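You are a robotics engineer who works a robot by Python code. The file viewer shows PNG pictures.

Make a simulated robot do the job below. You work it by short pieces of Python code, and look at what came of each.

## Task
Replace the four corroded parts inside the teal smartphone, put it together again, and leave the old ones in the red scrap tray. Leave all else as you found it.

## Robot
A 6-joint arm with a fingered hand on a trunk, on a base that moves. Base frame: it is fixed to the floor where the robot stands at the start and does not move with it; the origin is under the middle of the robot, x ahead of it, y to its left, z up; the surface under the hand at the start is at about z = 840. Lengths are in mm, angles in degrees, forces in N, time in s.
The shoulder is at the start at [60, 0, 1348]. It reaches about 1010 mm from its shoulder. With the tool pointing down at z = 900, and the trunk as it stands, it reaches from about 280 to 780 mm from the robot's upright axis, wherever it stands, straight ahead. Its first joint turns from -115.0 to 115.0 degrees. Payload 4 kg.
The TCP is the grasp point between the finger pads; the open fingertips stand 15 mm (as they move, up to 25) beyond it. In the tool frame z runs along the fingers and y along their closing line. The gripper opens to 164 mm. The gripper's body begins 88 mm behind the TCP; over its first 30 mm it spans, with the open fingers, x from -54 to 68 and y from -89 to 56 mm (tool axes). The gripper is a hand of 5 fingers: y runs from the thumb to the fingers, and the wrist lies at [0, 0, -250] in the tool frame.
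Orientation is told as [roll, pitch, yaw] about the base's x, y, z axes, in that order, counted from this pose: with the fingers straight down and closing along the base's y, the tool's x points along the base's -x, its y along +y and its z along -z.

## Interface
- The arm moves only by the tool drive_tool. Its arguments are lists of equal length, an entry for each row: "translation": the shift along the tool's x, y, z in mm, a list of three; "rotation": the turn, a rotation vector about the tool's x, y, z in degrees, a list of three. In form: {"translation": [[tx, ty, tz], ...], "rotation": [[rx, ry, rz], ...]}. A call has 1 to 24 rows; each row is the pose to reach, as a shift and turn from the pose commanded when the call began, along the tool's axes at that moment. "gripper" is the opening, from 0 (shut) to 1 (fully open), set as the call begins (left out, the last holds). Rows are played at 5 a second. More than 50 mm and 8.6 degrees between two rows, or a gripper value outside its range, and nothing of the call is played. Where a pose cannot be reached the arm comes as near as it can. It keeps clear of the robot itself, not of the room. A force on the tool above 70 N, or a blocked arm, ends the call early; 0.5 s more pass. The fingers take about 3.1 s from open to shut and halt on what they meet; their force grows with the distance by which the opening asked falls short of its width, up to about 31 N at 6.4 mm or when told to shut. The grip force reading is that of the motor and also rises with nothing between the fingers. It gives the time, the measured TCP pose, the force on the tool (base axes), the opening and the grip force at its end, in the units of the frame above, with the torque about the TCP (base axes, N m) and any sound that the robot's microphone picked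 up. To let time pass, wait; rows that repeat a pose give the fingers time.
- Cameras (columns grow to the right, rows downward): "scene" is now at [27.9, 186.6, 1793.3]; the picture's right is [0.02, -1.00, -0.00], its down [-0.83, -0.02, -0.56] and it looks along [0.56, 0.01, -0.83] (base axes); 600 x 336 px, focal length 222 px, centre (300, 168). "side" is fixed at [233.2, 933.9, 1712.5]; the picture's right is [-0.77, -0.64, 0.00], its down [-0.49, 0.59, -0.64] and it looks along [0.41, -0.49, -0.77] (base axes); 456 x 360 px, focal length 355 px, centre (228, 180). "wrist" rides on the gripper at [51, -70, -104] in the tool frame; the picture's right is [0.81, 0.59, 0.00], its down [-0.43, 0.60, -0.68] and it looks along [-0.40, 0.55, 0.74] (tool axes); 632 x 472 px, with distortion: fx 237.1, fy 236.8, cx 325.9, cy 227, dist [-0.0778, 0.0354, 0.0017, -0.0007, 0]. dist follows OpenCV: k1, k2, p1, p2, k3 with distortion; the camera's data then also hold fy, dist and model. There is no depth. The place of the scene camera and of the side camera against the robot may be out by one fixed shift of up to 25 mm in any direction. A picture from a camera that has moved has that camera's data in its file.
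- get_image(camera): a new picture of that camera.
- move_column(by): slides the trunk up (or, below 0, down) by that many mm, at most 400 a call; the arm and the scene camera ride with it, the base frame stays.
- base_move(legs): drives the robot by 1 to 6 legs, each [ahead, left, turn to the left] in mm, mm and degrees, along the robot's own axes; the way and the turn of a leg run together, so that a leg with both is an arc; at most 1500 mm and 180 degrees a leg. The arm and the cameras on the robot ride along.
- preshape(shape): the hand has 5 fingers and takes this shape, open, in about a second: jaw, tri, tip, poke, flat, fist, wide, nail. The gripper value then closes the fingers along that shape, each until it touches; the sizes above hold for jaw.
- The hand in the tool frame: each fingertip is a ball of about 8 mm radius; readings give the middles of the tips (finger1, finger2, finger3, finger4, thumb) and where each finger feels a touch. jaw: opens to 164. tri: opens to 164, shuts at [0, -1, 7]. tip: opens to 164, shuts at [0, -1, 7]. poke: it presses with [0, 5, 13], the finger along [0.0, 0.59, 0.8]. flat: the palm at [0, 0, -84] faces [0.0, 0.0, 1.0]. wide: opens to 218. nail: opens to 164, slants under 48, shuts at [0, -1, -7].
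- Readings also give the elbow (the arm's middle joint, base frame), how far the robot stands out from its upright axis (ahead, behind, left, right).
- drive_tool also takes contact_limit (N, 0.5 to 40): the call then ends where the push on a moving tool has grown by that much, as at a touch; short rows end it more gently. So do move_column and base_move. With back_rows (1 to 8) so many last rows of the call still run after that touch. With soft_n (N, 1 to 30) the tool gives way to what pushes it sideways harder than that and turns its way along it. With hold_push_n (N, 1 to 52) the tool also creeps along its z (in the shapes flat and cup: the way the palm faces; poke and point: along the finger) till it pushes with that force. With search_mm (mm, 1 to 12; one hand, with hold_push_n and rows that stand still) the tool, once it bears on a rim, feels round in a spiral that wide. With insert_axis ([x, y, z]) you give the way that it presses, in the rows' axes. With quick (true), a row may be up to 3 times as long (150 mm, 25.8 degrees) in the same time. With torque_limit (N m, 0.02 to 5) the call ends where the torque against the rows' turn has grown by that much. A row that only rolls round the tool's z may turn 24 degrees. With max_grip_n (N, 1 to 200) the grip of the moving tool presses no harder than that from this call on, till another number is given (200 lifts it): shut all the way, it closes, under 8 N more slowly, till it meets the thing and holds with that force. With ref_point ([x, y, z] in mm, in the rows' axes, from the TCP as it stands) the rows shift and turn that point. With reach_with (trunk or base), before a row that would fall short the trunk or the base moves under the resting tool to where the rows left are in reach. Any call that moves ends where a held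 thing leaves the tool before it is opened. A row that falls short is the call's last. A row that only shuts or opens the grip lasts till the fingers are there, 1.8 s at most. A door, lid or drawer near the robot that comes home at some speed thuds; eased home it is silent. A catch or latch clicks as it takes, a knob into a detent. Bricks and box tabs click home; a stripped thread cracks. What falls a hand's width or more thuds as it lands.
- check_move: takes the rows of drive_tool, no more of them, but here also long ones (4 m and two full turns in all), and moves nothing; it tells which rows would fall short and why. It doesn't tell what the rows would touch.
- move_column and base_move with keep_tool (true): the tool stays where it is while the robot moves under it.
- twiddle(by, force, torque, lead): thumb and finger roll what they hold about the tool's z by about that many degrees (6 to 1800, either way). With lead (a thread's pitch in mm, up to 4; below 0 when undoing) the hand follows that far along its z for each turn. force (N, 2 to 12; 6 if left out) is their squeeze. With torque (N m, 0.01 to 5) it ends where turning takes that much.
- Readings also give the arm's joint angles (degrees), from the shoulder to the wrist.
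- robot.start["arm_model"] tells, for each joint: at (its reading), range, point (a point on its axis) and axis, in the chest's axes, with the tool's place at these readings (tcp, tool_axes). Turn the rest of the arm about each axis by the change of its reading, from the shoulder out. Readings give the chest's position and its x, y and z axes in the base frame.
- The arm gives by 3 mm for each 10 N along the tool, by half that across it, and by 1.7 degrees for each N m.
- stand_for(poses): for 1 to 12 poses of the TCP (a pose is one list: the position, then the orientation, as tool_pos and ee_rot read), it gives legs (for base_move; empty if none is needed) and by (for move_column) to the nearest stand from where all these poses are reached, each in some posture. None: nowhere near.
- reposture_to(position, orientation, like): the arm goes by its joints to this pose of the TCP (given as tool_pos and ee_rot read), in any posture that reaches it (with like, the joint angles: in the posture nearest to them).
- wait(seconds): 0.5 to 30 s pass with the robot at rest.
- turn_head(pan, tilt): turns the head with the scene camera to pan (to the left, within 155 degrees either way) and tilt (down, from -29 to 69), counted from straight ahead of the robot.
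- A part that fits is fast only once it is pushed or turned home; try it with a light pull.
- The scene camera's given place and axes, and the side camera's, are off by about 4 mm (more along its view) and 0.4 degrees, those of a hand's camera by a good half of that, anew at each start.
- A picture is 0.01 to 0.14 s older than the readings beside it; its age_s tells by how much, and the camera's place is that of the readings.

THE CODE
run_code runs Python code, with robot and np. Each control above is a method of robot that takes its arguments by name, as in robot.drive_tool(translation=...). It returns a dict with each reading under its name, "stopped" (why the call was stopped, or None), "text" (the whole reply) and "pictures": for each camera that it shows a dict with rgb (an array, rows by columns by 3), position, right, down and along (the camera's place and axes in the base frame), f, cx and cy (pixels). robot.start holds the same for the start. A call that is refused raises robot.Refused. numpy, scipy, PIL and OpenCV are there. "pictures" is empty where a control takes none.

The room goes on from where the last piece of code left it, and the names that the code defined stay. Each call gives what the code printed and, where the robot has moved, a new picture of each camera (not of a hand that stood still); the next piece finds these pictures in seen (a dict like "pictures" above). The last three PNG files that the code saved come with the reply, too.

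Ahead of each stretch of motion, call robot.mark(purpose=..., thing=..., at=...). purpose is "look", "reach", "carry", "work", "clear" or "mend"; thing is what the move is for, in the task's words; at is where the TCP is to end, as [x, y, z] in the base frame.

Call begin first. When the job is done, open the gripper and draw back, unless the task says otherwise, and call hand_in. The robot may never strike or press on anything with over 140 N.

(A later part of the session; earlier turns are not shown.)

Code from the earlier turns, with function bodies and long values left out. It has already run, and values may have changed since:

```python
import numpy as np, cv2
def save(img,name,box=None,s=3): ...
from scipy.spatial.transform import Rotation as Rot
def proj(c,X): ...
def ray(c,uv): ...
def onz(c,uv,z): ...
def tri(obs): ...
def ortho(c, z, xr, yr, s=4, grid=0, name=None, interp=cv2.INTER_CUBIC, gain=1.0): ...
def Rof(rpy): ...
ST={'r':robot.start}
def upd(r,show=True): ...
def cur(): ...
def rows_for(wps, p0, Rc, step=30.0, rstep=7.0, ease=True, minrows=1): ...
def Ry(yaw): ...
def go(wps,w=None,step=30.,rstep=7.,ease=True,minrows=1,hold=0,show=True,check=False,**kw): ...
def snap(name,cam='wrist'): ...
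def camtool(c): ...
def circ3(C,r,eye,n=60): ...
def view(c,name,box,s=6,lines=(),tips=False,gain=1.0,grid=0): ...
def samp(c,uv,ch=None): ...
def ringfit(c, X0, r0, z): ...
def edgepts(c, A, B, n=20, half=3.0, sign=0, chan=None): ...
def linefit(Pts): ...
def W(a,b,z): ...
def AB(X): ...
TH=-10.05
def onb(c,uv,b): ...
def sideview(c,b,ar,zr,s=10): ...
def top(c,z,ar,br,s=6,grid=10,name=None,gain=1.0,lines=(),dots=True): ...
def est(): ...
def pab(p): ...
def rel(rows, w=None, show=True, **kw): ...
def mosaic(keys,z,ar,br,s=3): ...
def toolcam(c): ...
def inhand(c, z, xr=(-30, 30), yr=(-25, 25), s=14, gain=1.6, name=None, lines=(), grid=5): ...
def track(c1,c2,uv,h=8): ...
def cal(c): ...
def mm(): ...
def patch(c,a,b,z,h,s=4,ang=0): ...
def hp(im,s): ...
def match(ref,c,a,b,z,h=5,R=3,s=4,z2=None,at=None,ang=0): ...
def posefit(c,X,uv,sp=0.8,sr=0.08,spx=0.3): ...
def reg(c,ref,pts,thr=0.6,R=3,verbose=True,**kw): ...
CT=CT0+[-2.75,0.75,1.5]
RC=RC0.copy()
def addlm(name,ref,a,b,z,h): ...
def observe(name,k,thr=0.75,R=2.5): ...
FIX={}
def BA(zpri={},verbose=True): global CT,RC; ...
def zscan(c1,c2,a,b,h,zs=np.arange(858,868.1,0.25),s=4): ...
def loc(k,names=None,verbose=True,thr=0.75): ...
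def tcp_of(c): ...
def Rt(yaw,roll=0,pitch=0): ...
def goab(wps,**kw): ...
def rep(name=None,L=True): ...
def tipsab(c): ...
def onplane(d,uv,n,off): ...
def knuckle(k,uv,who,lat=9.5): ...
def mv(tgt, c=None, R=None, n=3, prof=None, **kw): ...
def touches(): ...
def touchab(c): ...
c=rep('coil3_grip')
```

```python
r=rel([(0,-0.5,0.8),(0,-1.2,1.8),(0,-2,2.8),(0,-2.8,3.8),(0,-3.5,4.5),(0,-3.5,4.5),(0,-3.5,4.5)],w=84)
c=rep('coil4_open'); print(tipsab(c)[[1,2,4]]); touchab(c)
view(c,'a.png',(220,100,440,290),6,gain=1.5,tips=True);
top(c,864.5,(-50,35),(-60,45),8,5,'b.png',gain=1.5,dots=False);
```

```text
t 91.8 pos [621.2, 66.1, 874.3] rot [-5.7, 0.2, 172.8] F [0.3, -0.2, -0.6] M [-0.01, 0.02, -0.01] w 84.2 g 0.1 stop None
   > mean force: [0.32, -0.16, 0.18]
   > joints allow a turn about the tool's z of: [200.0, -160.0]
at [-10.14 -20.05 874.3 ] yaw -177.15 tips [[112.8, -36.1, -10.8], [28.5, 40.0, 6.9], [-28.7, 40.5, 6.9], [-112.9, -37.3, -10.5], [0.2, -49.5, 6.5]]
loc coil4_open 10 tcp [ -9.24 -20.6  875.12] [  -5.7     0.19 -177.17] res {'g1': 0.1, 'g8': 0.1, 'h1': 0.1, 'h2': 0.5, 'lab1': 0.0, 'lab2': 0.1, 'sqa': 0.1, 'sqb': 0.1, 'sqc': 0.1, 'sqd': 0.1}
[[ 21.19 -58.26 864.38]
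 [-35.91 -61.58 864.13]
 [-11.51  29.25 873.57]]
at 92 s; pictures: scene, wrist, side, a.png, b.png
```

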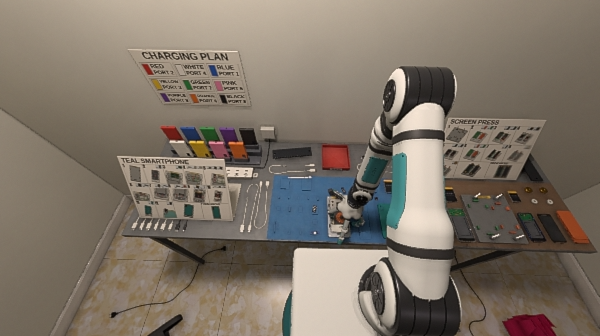

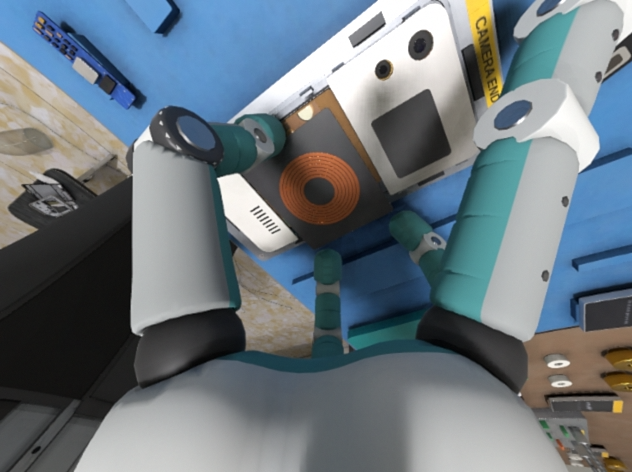

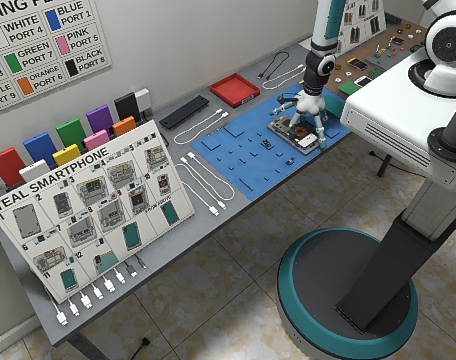

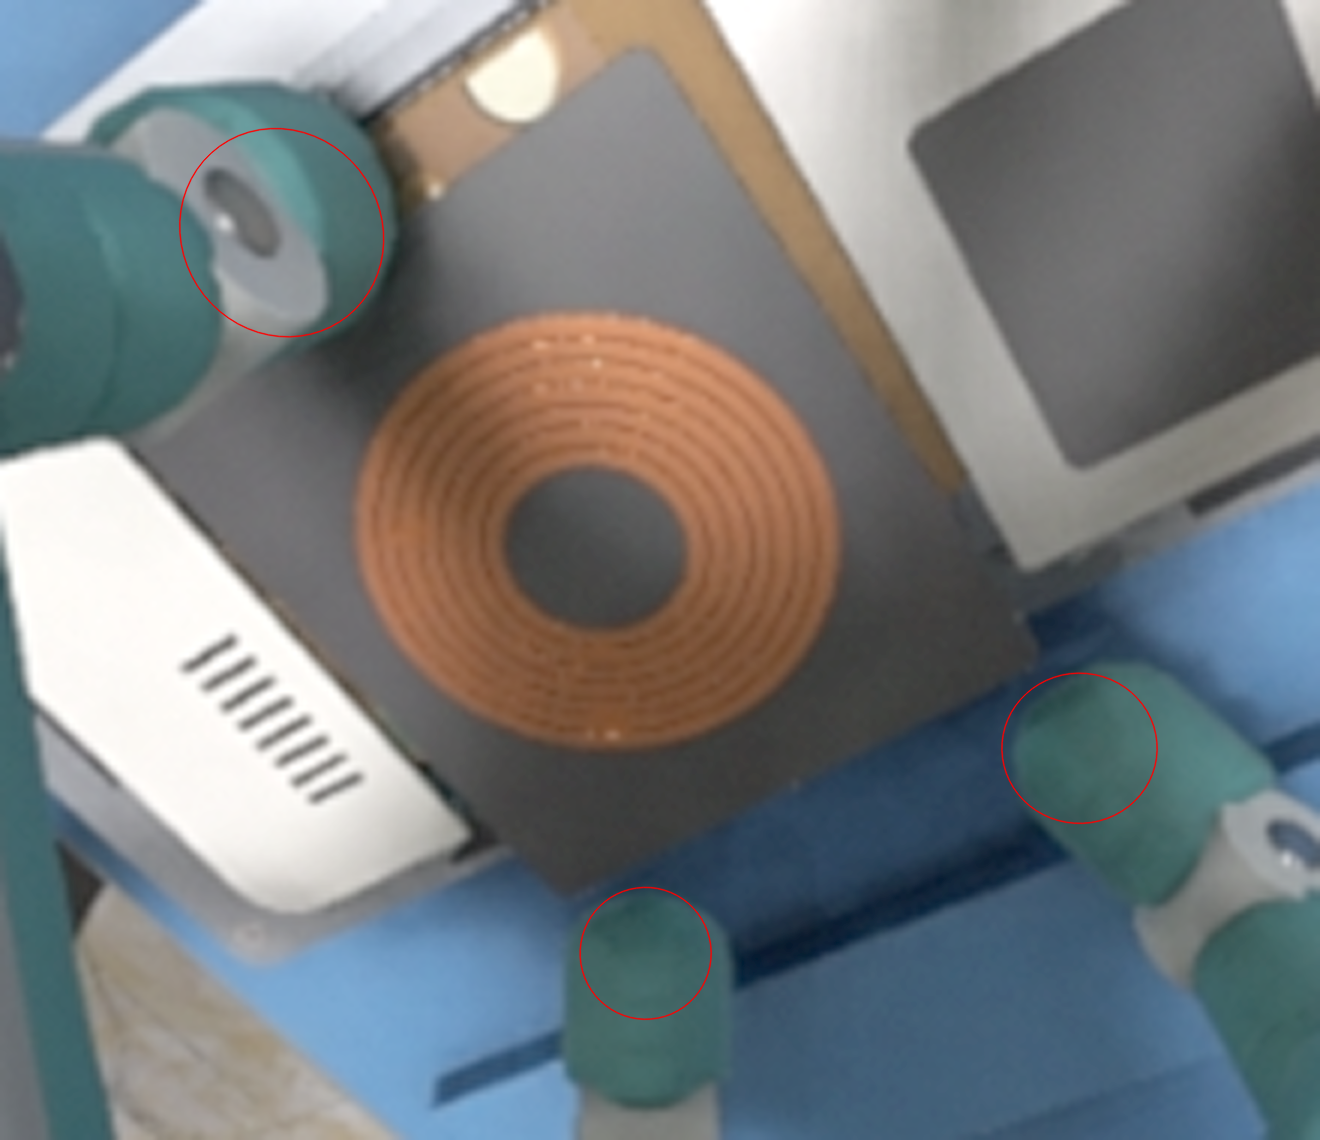

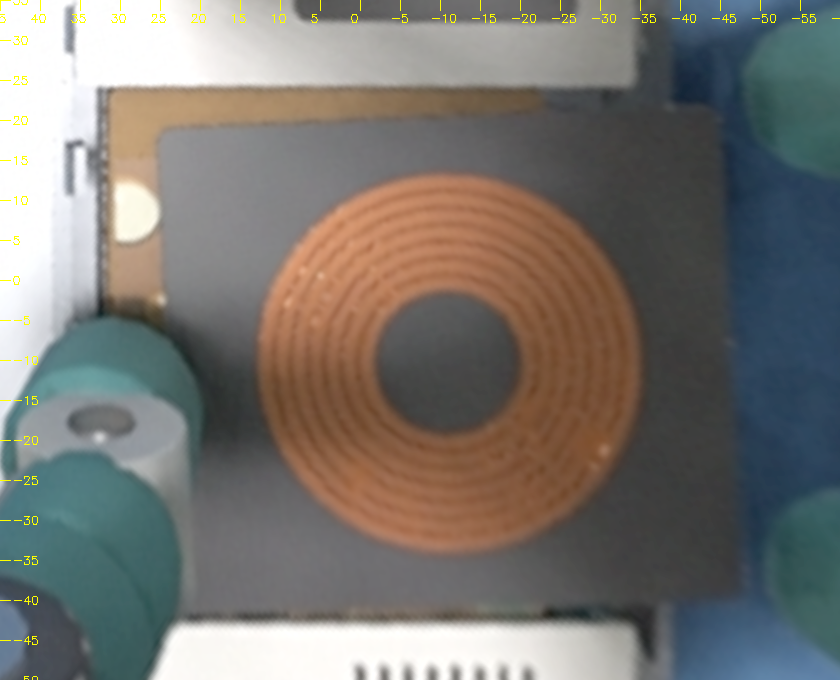

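```python
r=mv((-10.1,-15.7,884),FIX['coil4_open'],Rt(-177.9,-1.5),prof=[(0.15,0.5),(0.55,0.9),(1,1)],max_grip_n=200)
r=upd(robot.preshape(shape='tip'))
r=rel([(0,0,0)],w=66)
c=rep('coil4_above'); print(tipsab(c)[[1,2,4]])
```

```text
cmd d [-0.86  4.9   8.88]
t 92.9 pos [621.6, 69.1, 882.1] rot [-1.0, -0.5, 172.3] F [0.4, 0.3, 0.8] M [0.04, 0.02, 0.03] w 84.2 g 0.0 stop None
   > joints allow a turn about the tool's z of: [240.0, -180.0]
t 93.8 pos [621.6, 69.1, 882.1] rot [-1.1, -0.6, 172.4] F [-0.2, 0.2, 0.2] M [0.0, -0.03, 0.0] w 158.6 g 0.1 stop None
t 96.3 pos [621.6, 69.1, 882.1] rot [-1.1, -0.6, 172.4] F [1.2, -0.5, -0.1] M [-0.02, 0.0, -0.02] w 65.1 g 0.1 stop None
   > mean force: [0.07, 0.1, -0.05]
   > joints allow a turn about the tool's z of: [230.0, -210.0]
at [-10.27 -17.02 882.1 ] yaw -177.55 tips [[113.2, -35.7, -11.0], [23.3, 33.1, 7.4], [-24.4, 33.6, 6.7], [-112.9, -37.3, -10.5], [0.6, -41.2, 7.3]]
loc coil4_above 10 tcp [ -9.46 -16.77 882.8 ] [  -1.11   -0.56 -177.6 ] res {'g1': 0.3, 'g8': 0.3, 'h1': 0.1, 'h2': 0.2, 'lab1': 0.3, 'lab2': 0.2, 'sqa': 0.3, 'sqb': 0.3, 'sqc': 0.2, 'sqd': 0.2}
[[ 15.12 -48.72 874.54]
 [-32.51 -51.23 875.69]
 [-10.65  24.55 876.3 ]]
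at 96 s; pictures: scene, wrist, side
```

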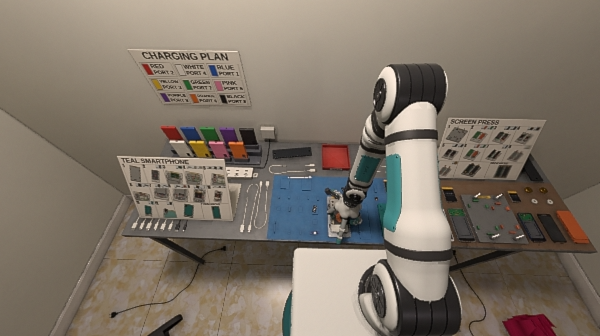

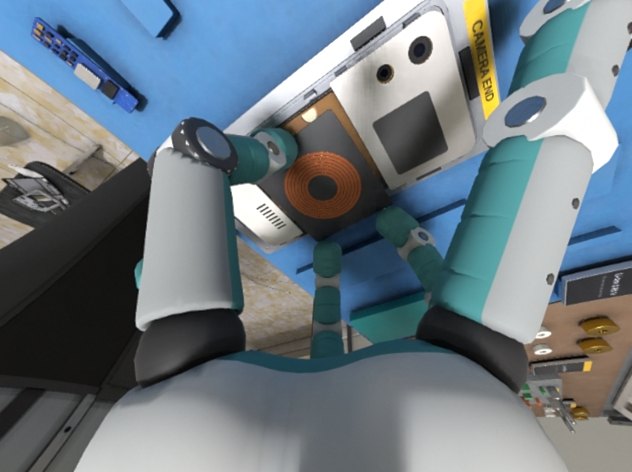

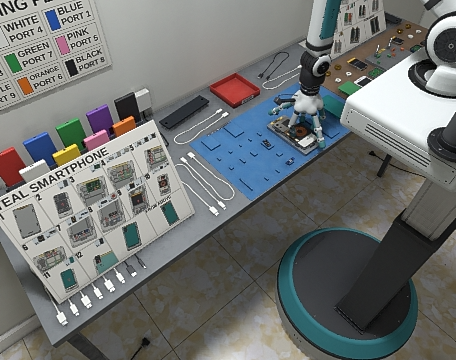

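```python
print(ST['r']['joint angles'])
robot.mark(purpose='mend',thing='charging coil inside the teal smartphone',at=W(-10,-16,893).round().tolist())
r=rel([(0,0,5),(0,0,10)])
r=upd(robot.move_column(by=-150,keep_tool=True)); print(r['joint angles'],r['chest position'],r['stands out'])
c=rep('coil5_above'); print(tipsab(c)[[1,2,4]])
```

```text
[-2.4, 50.4, 0.0, 130.3, 107.6, 1.2, -16.9]
t 97.0 pos [622.5, 70.3, 893.1] rot [-1.0, 0.1, 172.2] F [-0.1, 0.6, 0.7] M [-0.01, 0.02, 0.0] w 65.1 g 0.1 stop None
   > joints allow a turn about the tool's z of: [200.0, -240.0]
t 98.3 pos [621.5, 71.2, 892.0] rot [-1.0, 0.1, 172.2] F [-0.2, 0.2, -0.5] M [0.0, 0.0, -0.01] w 65.1 g 0.1 stop None
   > out of reach, approached as far as the arm can: row 1
[-2.5, 47.9, 0.0, 131.9, 87.7, 1.0, 3.2] [236.3, 115.1, 1339.8] [515.0, 336.0, 314.0, 308.0]
at [-10.73 -14.97 892.  ] yaw -177.75 tips [[113.2, -35.7, -11.0], [24.8, 32.9, 7.2], [-24.4, 33.6, 6.7], [-112.9, -37.3, -10.5], [0.6, -41.2, 7.3]]
loc coil5_above 10 tcp [ -9.7  -16.1  891.72] [  -1.      0.1  -177.71] res {'g1': 0.2, 'g8': 0.2, 'h1': 0.1, 'h2': 0.3, 'lab1': 0.3, 'lab2': 0.2, 'sqa': 0.2, 'sqb': 0.1, 'sqc': 0.2, 'sqd': 0.0}
[[ 16.4  -47.85 883.98]
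 [-32.73 -50.53 884.39]
 [-10.75  25.21 885.14]]
at 98 s; pictures: scene, wrist, side
```

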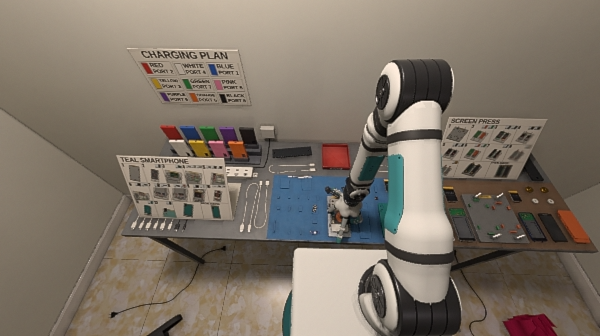

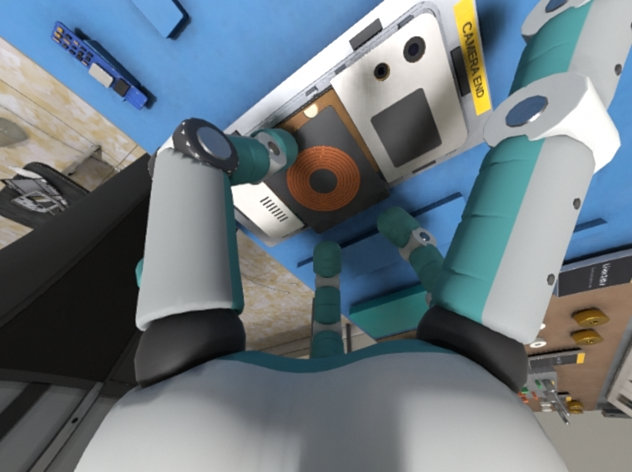

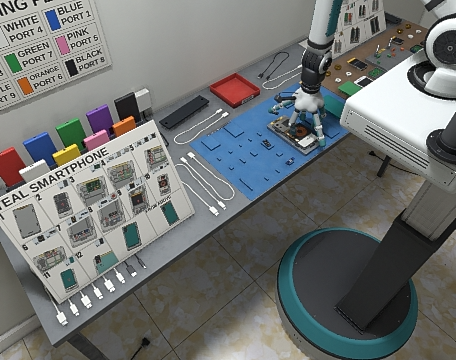

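```python
r=upd(robot.move_column(by=-143,keep_tool=True)); print(r['joint angles'],r['chest position'],r['stands out'])
```

```text
t 99.6 pos [621.1, 71.3, 892.1] rot [-0.9, 0.0, 172.2] F [-0.5, -0.6, 0.6] M [0.01, 0.02, -0.01] w 65.1 g 0.1 stop None
   > out of reach, approached as far as the arm can: row 1
[-2.6, 47.0, 0.0, 132.4, 63.3, 1.1, 27.6] [236.5, 114.8, 1334.3] [514.0, 336.0, 314.0, 308.0]
at 100 s; pictures: scene, wrist, side
```

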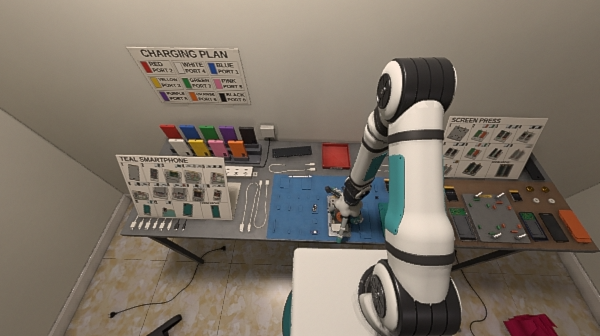

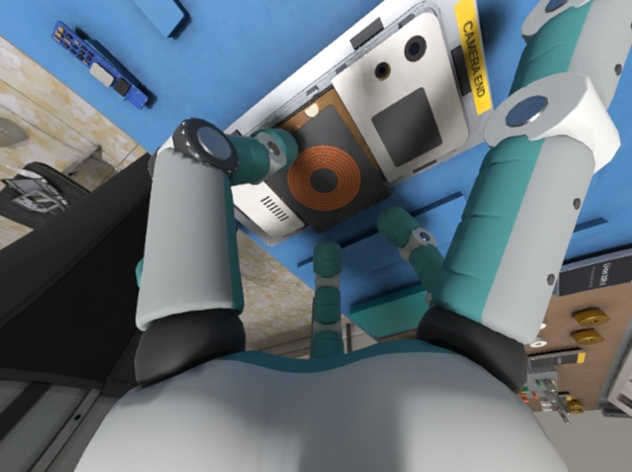

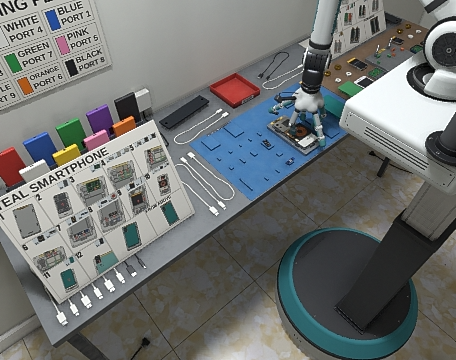

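```python
r=goab([(-10,-16,1027,-177.9,-1.5)],step=25); print(r['joint angles'])
r=upd(robot.move_column(by=-135)); print(r['joint angles'],r['chest position'],r['stands out'])
c=rep('coil5_above'); print(tipsab(c)[[1,2,4]])
```

```text
t 101.7 pos [621.4, 68.9, 1027.1] rot [1.2, -0.1, 172.4] F [-0.5, -0.2, 0.3] M [0.01, -0.03, -0.02] w 65.1 g 0.2 stop None
   > joints allow a turn about the tool's z of: [70.0, -270.0]
[-4.1, 21.4, 0.0, 140.1, -3.7, 18.6, 95.9]
t 103.8 pos [621.8, 68.5, 892.0] rot [1.2, -0.1, 172.4] F [-0.4, -0.8, -0.3] M [0.0, -0.01, 0.0] w 65.1 g 0.1 stop None
[-4.0, 21.2, 0.0, 140.1, -3.7, 18.8, 95.7] [234.2, 114.9, 1198.7] [516.0, 336.0, 314.0, 308.0]
at [ -9.97 -17.58 892.  ] yaw -177.55 tips [[113.2, -35.7, -11.0], [24.8, 32.9, 7.2], [-24.4, 33.6, 6.7], [-112.9, -37.3, -10.5], [0.6, -41.2, 7.3]]
loc coil5_above 10 tcp [ -9.06 -17.41 892.64] [   1.19   -0.08 -177.56] res {'g1': 0.1, 'g8': 0.1, 'h1': 0.1, 'h2': 0.2, 'lab1': 0.2, 'lab2': 0.2, 'sqa': 0.1, 'sqb': 0.1, 'sqc': 0.3, 'sqd': 0.1}
[[ 17.12 -49.37 886.09]
 [-32.   -52.15 886.68]
 [-10.22  23.62 884.49]]
at 104 s; pictures: scene, wrist, side
```

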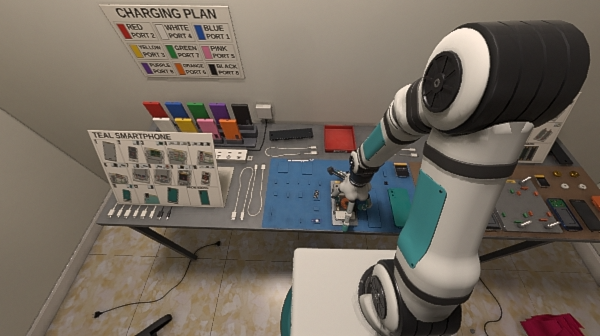

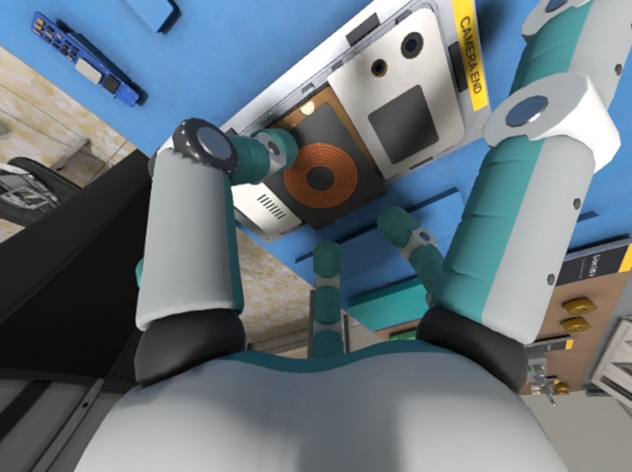

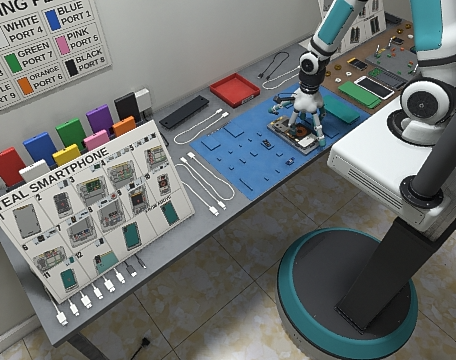

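```python
for nm,p,y in [('near end',(-76,0,858),-90),('near end high',(-76,0,900),-90),('blue',(-80,107,848),-90),('blue high',(-80,107,900),-90),('tray',(300,-5,880),-90),('tray2',(300,-5,900),-180),('batt',(165,-258,850),-180)]:
    p0,Rc=cur(); tr=(Rc.T@(W(*p)-p0)).tolist(); ro=np.degrees(Rot.from_matrix(Rc.T@Rt(y)).as_rotvec()).tolist()
    print(nm,robot.check_move(translation=[tr],rotation=[ro])['text'].split('\nfingertips')[0])
```

```text
near end would fall short: row 1 (row 1: joint 3 at its end (1 is at the shoulder); short by 22.0 mm and 24.0 degrees; the last pose is in reach with the trunk moved by 50.0 mm; with reach_with the robot looks for a place from which the rows are in reach)
near end high would fall short: row 1 (row 1: joint 3 at its end (1 is at the shoulder); short by 27.0 mm and 32.0 degrees; the last pose is in reach with the trunk moved by 100.0 mm; with reach_with the robot looks for a place from which the rows are in reach)
blue every row is in reach
blue high every row is in reach
tray every row is in reach
tray2 every row is in reach
batt every row is in reach
at 104 s; pictures: scene, wrist, side
```

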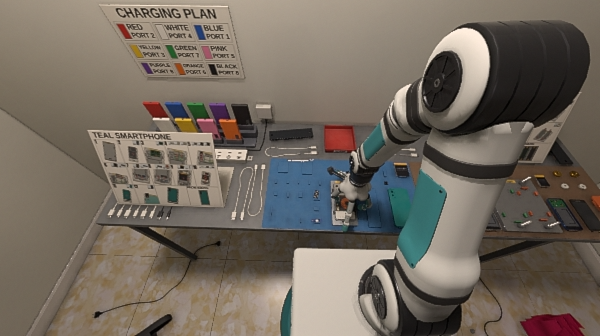

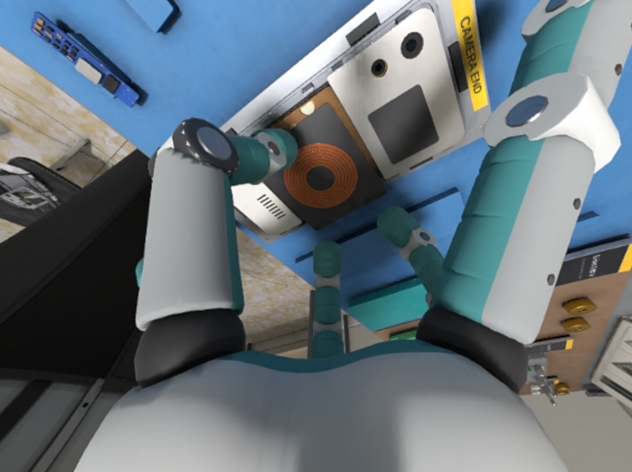

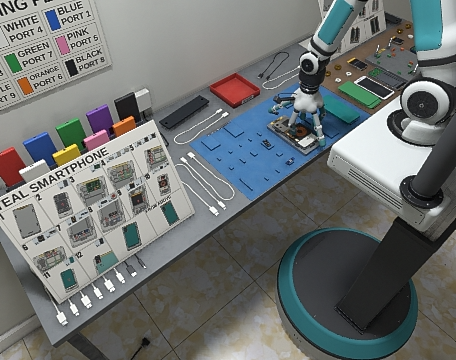

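```python
r=upd(robot.base_move(legs=[[-55,0,0]],keep_tool=True)); print(r['joint angles'],r['robot x, y, heading'])
c=rep('coil5_above')
for nm,p,y in [('near end',(-78,0,858),-90),('near end high',(-78,0,905),-90),('tray',(315,-5,875),-90),('tray2',(315,-5,900),-180)]:
    p0,Rc=cur(); tr=(Rc.T@(W(*p)-p0)).tolist(); ro=np.degrees(Rot.from_matrix(Rc.T@Rt(y)).as_rotvec()).tolist()
    print(nm,robot.check_move(translation=[tr],rotation=[ro])['text'].split('\nfingertips')[0])
r=mv((-10.1,-15.5,881.5),c,Rt(-177.9,-1.5),prof=[(0.4,0.3),(0.8,0.7),(1,1)])
c=rep('coil5_above2'); print(tipsab(c)[[1,2,4]])
```

```text
t 105.5 pos [619.5, 67.8, 892.2] rot [1.2, -0.1, 172.1] F [0.3, 0.9, 0.3] M [0.0, -0.04, 0.04] w 65.1 g 0.1 stop None
[-3.5, 25.9, 0.0, 130.8, -2.9, 23.4, 94.5] [178.3, 124.5, -9.3]
at [-12.11 -18.67 892.2 ] yaw -177.85 tips [[113.2, -35.7, -11.0], [24.8, 32.9, 7.2], [-24.4, 33.6, 6.7], [-112.9, -37.3, -10.5], [0.6, -41.2, 7.3]]
loc coil5_above 9 tcp [-11.67 -18.31 892.32] [   1.19   -0.1  -177.83] res {'g1': 0.1, 'g8': 0.1, 'h1': 0.1, 'h2': 0.1, 'lab2': 0.3, 'sqa': 0.2, 'sqb': 0.2, 'sqc': 0.2, 'sqd': 0.0}
near end every row is in reach
near end high every row is in reach
tray every row is in reach
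tray2 every row is in reach
cmd d [  1.57   2.81 -10.82]
t 106.6 pos [620.8, 70.6, 882.0] rot [1.2, -0.1, 172.1] F [-0.3, -0.3, -0.3] M [0.01, 0.02, 0.0] w 65.1 g 0.0 stop None
   > joints allow a turn about the tool's z of: [70.0, -270.0]
at [-11.32 -15.69 882.  ] yaw -177.85 tips [[113.2, -35.7, -11.0], [24.8, 32.9, 7.2], [-24.4, 33.6, 6.7], [-112.9, -37.3, -10.5], [0.6, -41.2, 7.3]]
loc coil5_above2 8 tcp [ -9.42 -15.94 882.18] [   1.2    -0.11 -177.84] res {'g1': 0.1, 'g8': 0.1, 'h1': 0.1, 'h2': 0.1, 'sqa': 0.2, 'sqb': 0.2, 'sqc': 0.2, 'sqd': 0.1}
[[ 16.6  -48.02 875.63]
 [-32.54 -50.57 876.23]
 [-10.38  25.09 874.02]]
at 107 s; pictures: scene, wrist, side
```

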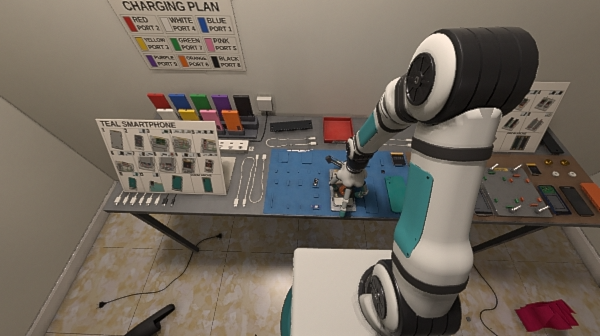

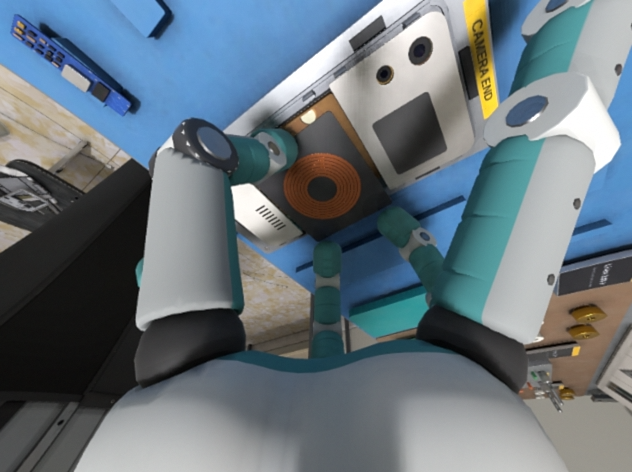

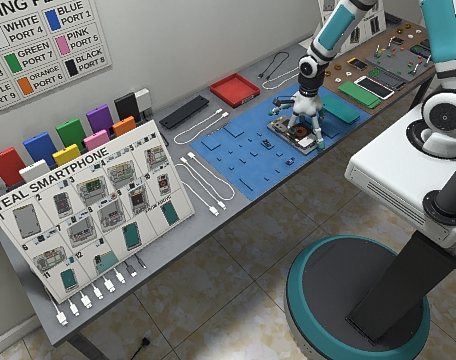

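```python
r=rel([(-0.5,0.2,-z) for z in (1.2,2,2.6,3.1,3.6,4.0)],contact_limit=2.5)
c=rep('coil5_touch'); print(tipsab(c)[[1,2,4]]); touchab(c)
top(c,864.5,(-50,35),(-60,45),8,5,'b.png',gain=1.5,dots=False);
```

```text
t 108.3 pos [621.0, 70.8, 879.6] rot [1.2, -0.1, 172.1] F [0.6, -0.3, 0.3] M [-0.01, -0.01, 0.02] w 65.2 g 0.0 stop stopped in row 6: the force on the tool changed by as much as was asked; the commanded pose now lies on the row's line, as far along as the tool got
   > touch: [-, -, -, -, [1.0, -43.0, 15.6]]
   > joints allow a turn about the tool's z of: [70.0, -270.0]
   > stopped in row 6: the force on the tool changed by as much as was asked; the commanded pose now lies on the row's line, as far along as the tool got
at [-11.16 -15.46 879.6 ] yaw -177.85 tips [[113.2, -35.7, -11.0], [24.8, 32.9, 7.2], [-24.4, 33.6, 6.7], [-112.9, -37.3, -10.5], [0.6, -41.2, 7.3]]
loc coil5_touch 10 tcp [-10.22 -15.43 879.35] [   1.19   -0.1  -177.82] res {'g1': 0.1, 'g8': 0.1, 'h1': 0.1, 'h2': 0.2, 'lab1': 0.4, 'lab2': 0.3, 'sqa': 0.3, 'sqb': 0.2, 'sqc': 0.3, 'sqd': 0.0}
[[ 15.81 -47.51 872.79]
 [-33.32 -50.07 873.39]
 [-11.19  25.6  871.19]]
  touch th [-10.87  27.24 862.85] off [ 0.4 -1.8  8.3]
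at 108 s; pictures: scene, wrist, side, b.png
```

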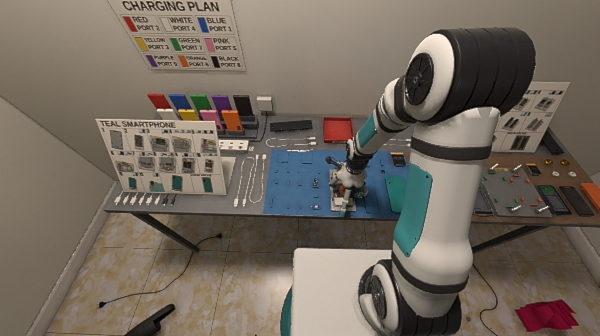

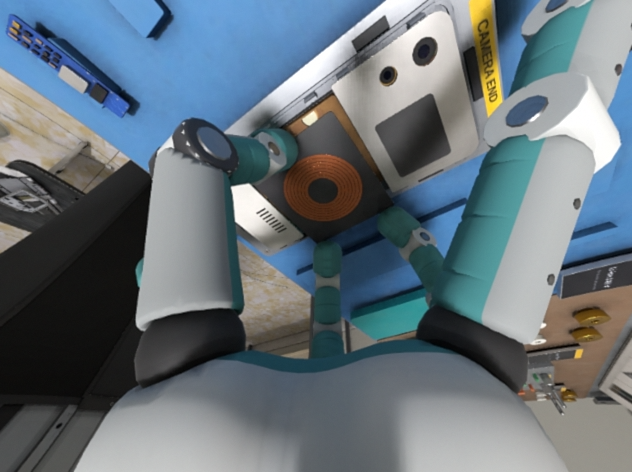

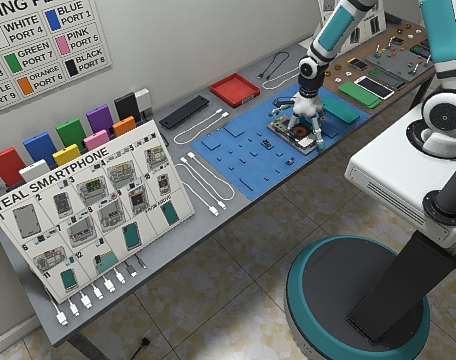

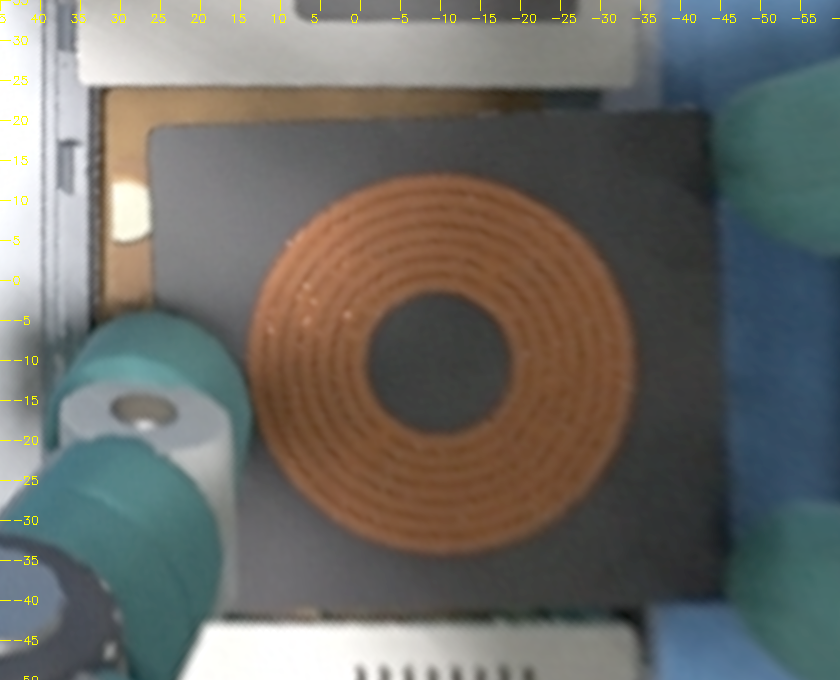

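```python
r=rel([(0,0,-0.7)])
r=rel([(0,0,0)],w=56,max_grip_n=5)
c=rep('coil5_grip'); print(tipsab(c)[[1,2,4]]); touchab(c)
view(c,'a.png',(220,100,440,290),6,gain=1.5,tips=True);
top(c,864.5,(-50,35),(-60,45),8,5,'b.png',gain=1.5,dots=False);
```

```text
t 109.0 pos [620.8, 72.1, 878.9] rot [1.1, -0.1, 172.1] F [0.3, -0.6, 1.4] M [0.08, 0.01, 0.02] w 64.9 g 0.0 stop None
   > touch: [-, -, -, -, [1.1, -43.3, 15.1]]
   > joints allow a turn about the tool's z of: [70.0, -270.0]
t 109.9 pos [620.8, 72.3, 878.8] rot [1.2, -0.1, 172.1] F [-0.1, 0.7, 2.6] M [0.01, -0.02, -0.01] w 63.1 g 4.8 stop None
   > mean force: [-0.15, 0.32, 2.24]
   > touch: [-, [24.0, 29.4, 14.4], [-24.1, 29.2, 13.8], -, [0.0, -42.3, 16.0]]
   > joints allow a turn about the tool's z of: [70.0, -270.0]
at [-11.61 -14.01 878.8 ] yaw -177.85 tips [[105.2, -34.0, -4.1], [21.9, 31.4, 6.4], [-21.7, 30.8, 6.2], [-104.5, -33.8, -4.0], [0.5, -39.3, 6.3]]
loc coil5_grip 10 tcp [-10.33 -14.42 878.96] [   1.19   -0.1  -177.82] res {'g1': 0.2, 'g8': 0.1, 'h1': 0.1, 'h2': 0.1, 'lab1': 0.3, 'lab2': 0.3, 'sqa': 0.4, 'sqb': 0.2, 'sqc': 0.3, 'sqd': 0.2}
[[ 12.74 -45.09 873.18]
 [-30.85 -46.15 873.44]
 [-11.33  24.73 871.84]]
  touch f2 [ 14.76 -43.18 865.13] off [ 2.1 -2.   8. ]
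  touch f3 [-33.32 -44.8  865.81] off [-2.4 -1.6  7.6]
  touch th [-11.96  27.51 862.08] off [-0.5 -3.   9.7]
at 110 s; pictures: scene, wrist, side, a.png, b.png
```

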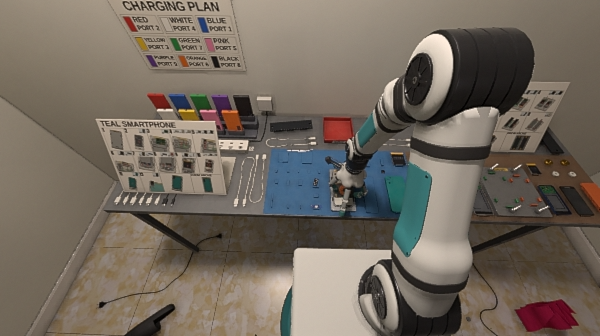

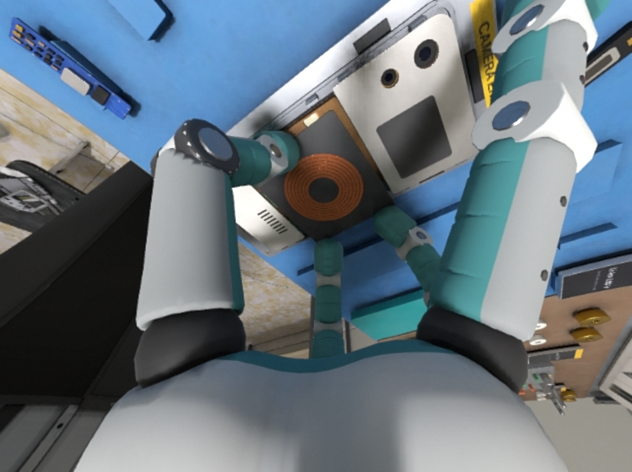

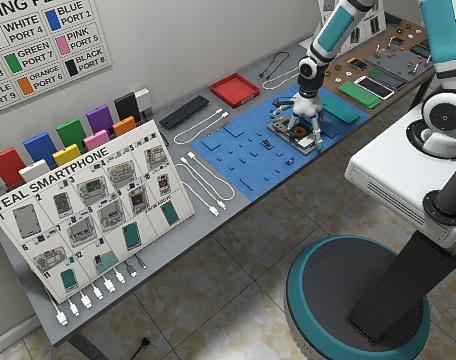

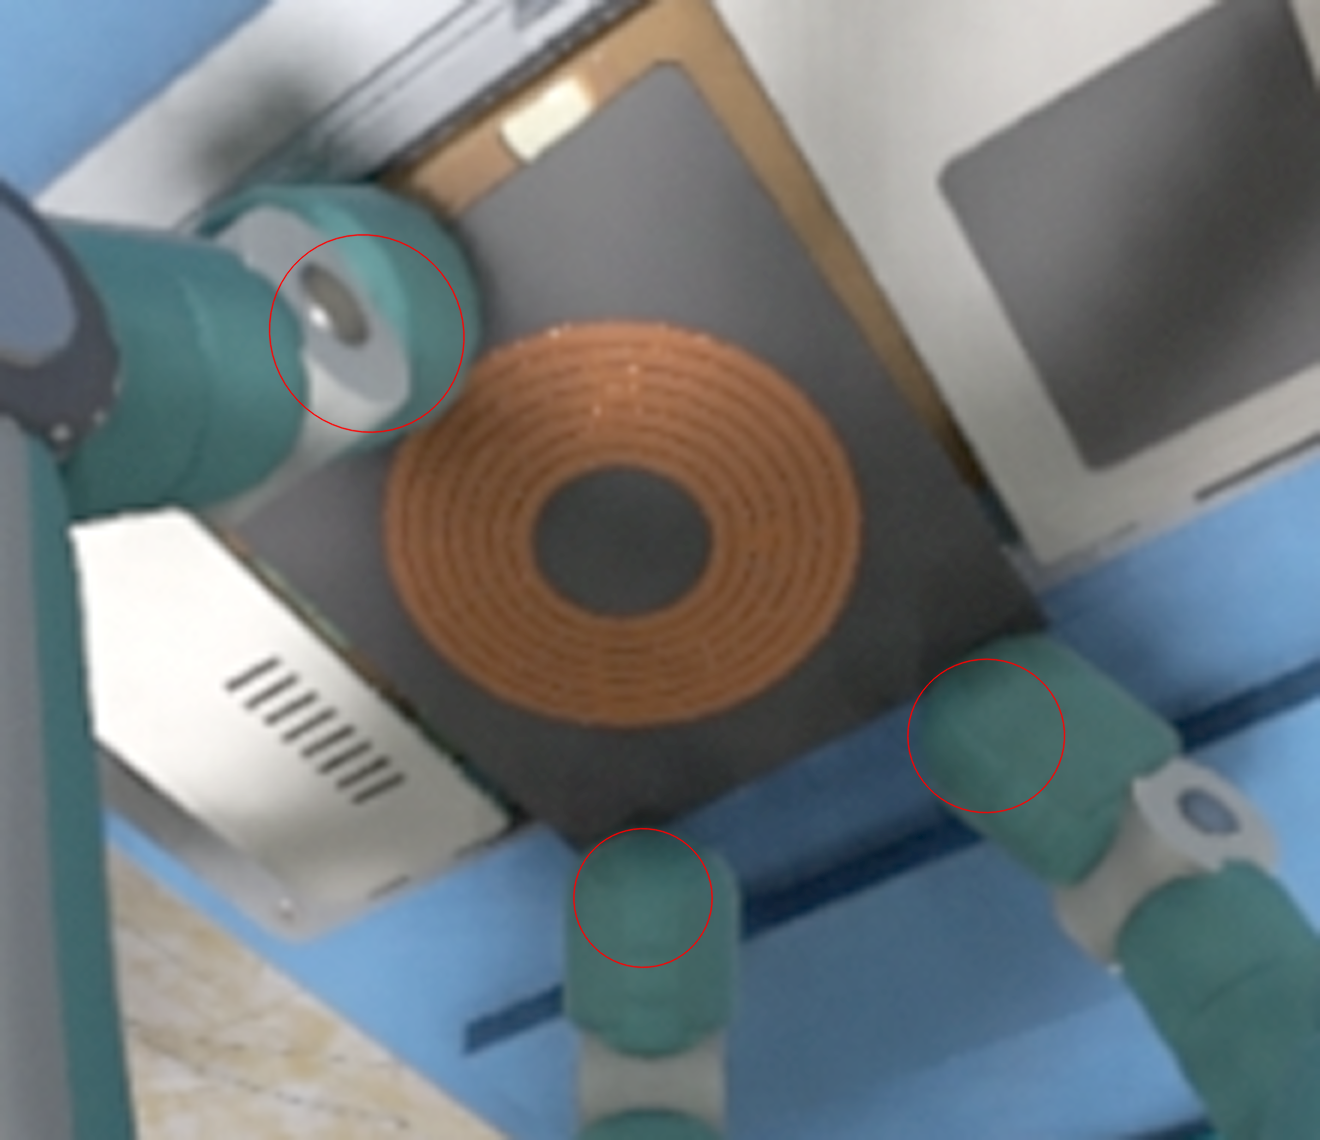

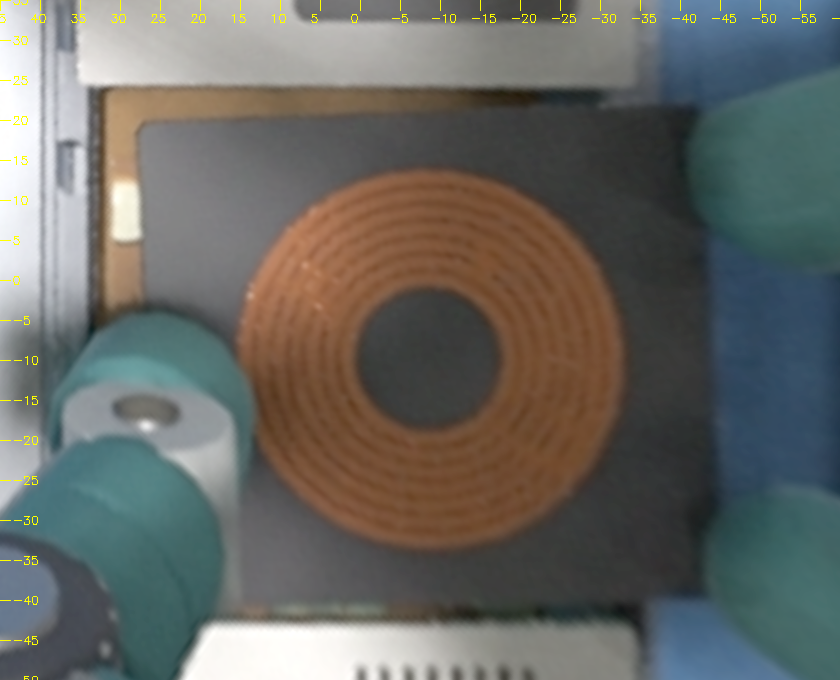

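```python
robot.mark(purpose='carry',thing='charging coil inside the teal smartphone',at=W(-33,-108,864).round().tolist())
r=rel([(0,0,z) for z in (1,2.5,5,9,14)])
c=rep('coil5_up'); touchab(c)
view(c,'a.png',(220,80,450,290),6,gain=1.5);
```

```text
t 111.4 pos [620.5, 71.0, 891.8] rot [1.2, -0.1, 172.1] F [-0.3, 0.5, 0.2] M [-0.03, -0.02, -0.02] w 63.0 g 5.3 stop None
   > touch: [-, [24.7, 29.0, 14.6], [-24.3, 29.5, 13.8], -, [-0.1, -41.5, 14.3]]
   > joints allow a turn about the tool's z of: [70.0, -270.0]
at [-11.68 -15.35 891.8 ] yaw -177.85 tips [[93.7, -30.9, 4.1], [21.9, 31.4, 6.4], [-21.7, 30.8, 6.2], [-98.0, -32.3, 1.3], [0.5, -39.3, 6.3]]
loc coil5_up 8 tcp [-11.68 -15.26 891.67] [   1.2    -0.11 -177.84] res {'g1': 0.2, 'g8': 0.1, 'h1': 0.1, 'h2': 0.1, 'sqa': 0.2, 'sqb': 0.1, 'sqc': 0.1, 'sqd': 0.1}
  touch f2 [ 14.08 -43.6  877.63] off [ 2.8 -2.4  8.2]
  touch f3 [-34.87 -45.94 878.53] off [-2.6 -1.3  7.6]
  touch th [-13.37  25.9  876.5 ] off [-0.6 -2.2  8. ]
at 111 s; pictures: scene, wrist, side, a.png
```

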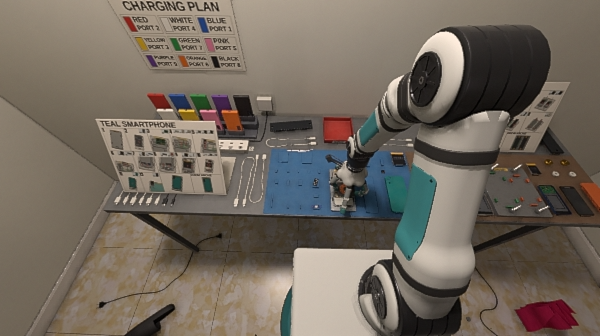

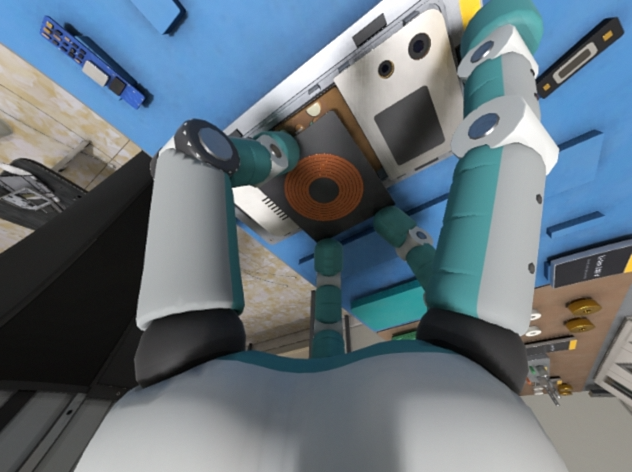

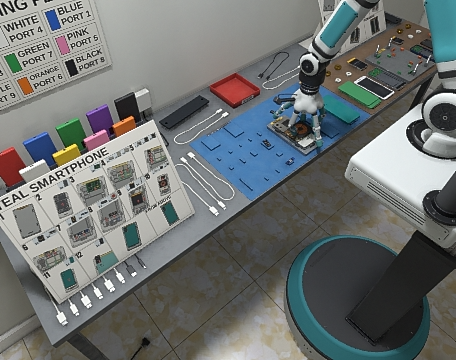

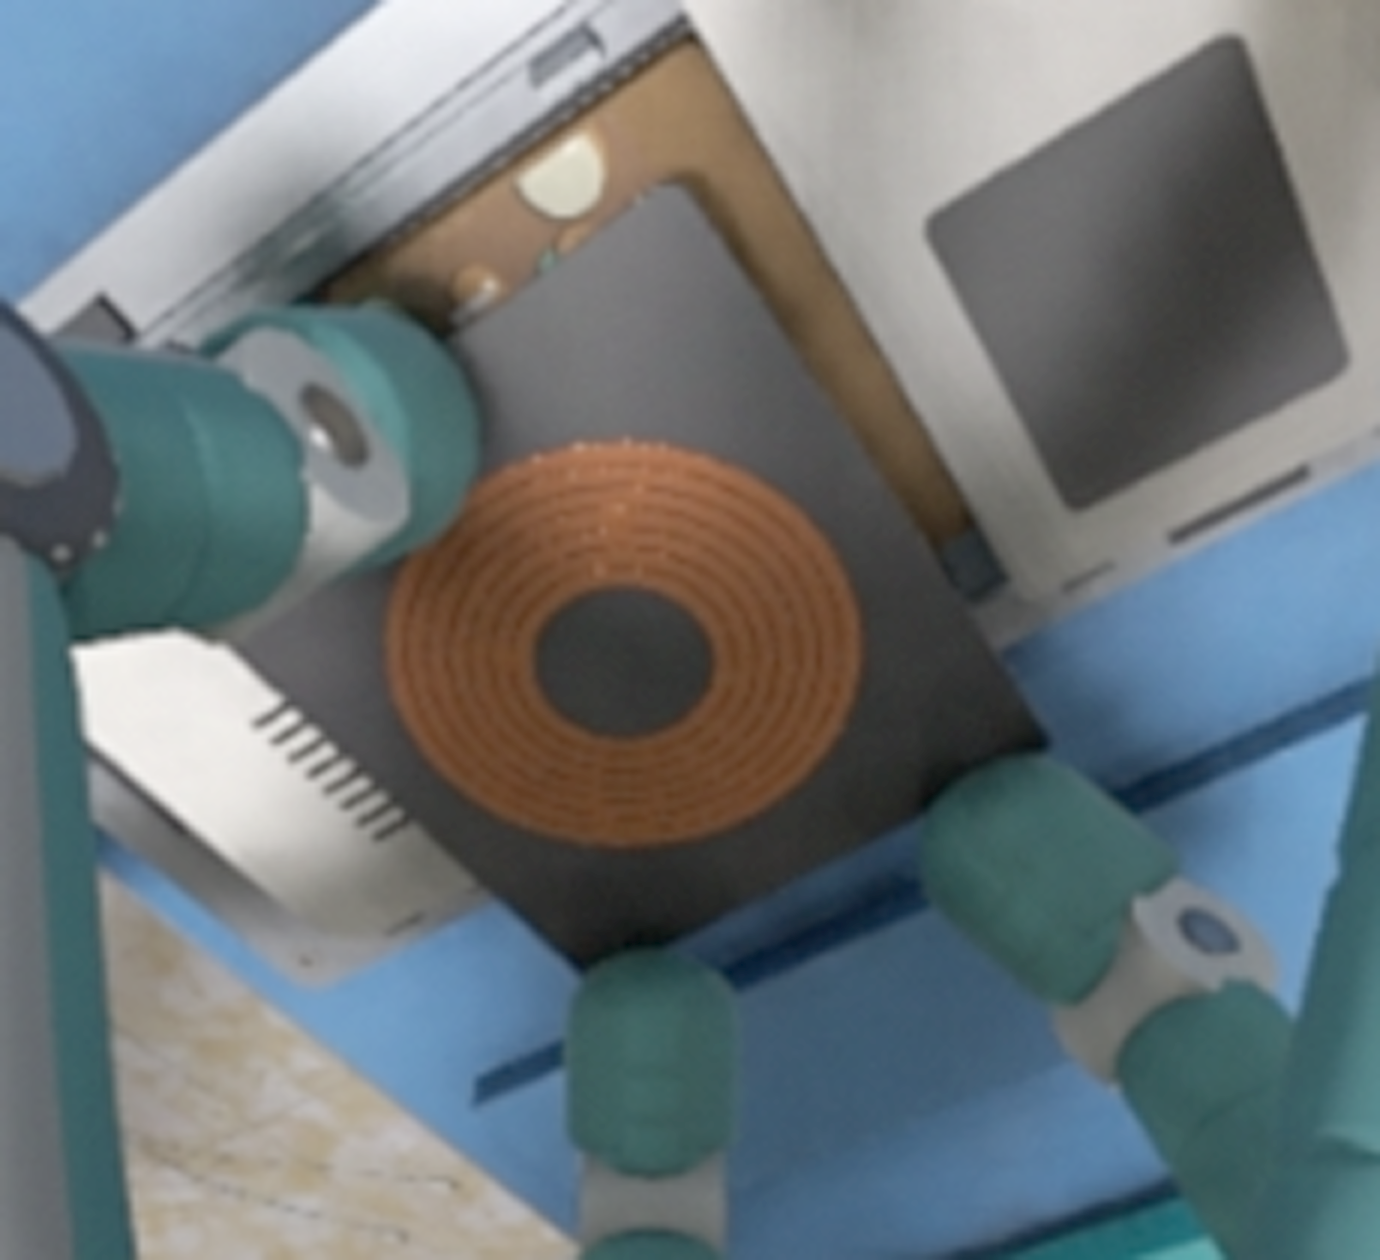

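```python
robot.mark(purpose='carry',thing='charging coil inside the teal smartphone',at=W(144,-108.3,863).round().tolist())
r=goab([(0,-20,898,-172,-1),(125,-100,895,-98),(144,-108.3,884,-90),(144,-108.3,869,-90)],step=18,rstep=6)
c=rep('coil_overpad',False)
r=rel([(0,0,-z) for z in (2,3.5,4.5,5.3,6,6.7,7.4,8)],contact_limit=1.5)
c=rep('coil_onpad',False)
view(c,'a.png',(130,0,520,330),3.5,gain=1.3);
```

```text
t 115.8 pos [760.1, -48.6, 869.4] rot [0.1, -0.5, -100.0] F [-0.1, -0.4, -0.7] M [0.01, -0.02, -0.02] w 63.0 g 5.4 stop None
   > touch: [-, [24.8, 29.5, 14.7], [-24.3, 29.3, 14.5], -, [-0.2, -40.9, 15.0]]
   > joints allow a turn about the tool's z of: [180.0, -160.0]
at [ 146.65 -108.75  869.4 ] yaw -89.95 tips [[93.7, -30.9, 4.1], [21.9, 31.4, 6.4], [-21.7, 30.8, 6.2], [-98.0, -32.3, 1.3], [0.5, -39.3, 6.3]]
t 117.7 pos [757.6, -46.8, 863.9] rot [0.1, -0.4, -100.1] F [0.4, 0.9, 1.7] M [0.03, 0.02, 0.03] w 63.1 g 4.7 stop stopped in row 7: the force on the tool changed by as much as was asked; the commanded pose now lies on the row's line, as far along as the tool got
   > touch: [-, [24.1, 29.3, 14.1], [-23.8, 28.3, 14.2], -, [-0.1, -41.5, 14.4]]
   > joints allow a turn about the tool's z of: [180.0, -160.0]
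   > stopped in row 7: the force on the tool changed by as much as was asked; the commanded pose now lies on the row's line, as far along as the tool got
at [ 143.87 -107.41  863.9 ] yaw -90.05 tips [[93.7, -30.9, 4.1], [21.9, 31.4, 6.4], [-21.7, 30.8, 6.2], [-98.0, -32.3, 1.3], [0.5, -39.3, 6.3]]
at 118 s; pictures: scene, wrist, side, a.png
```

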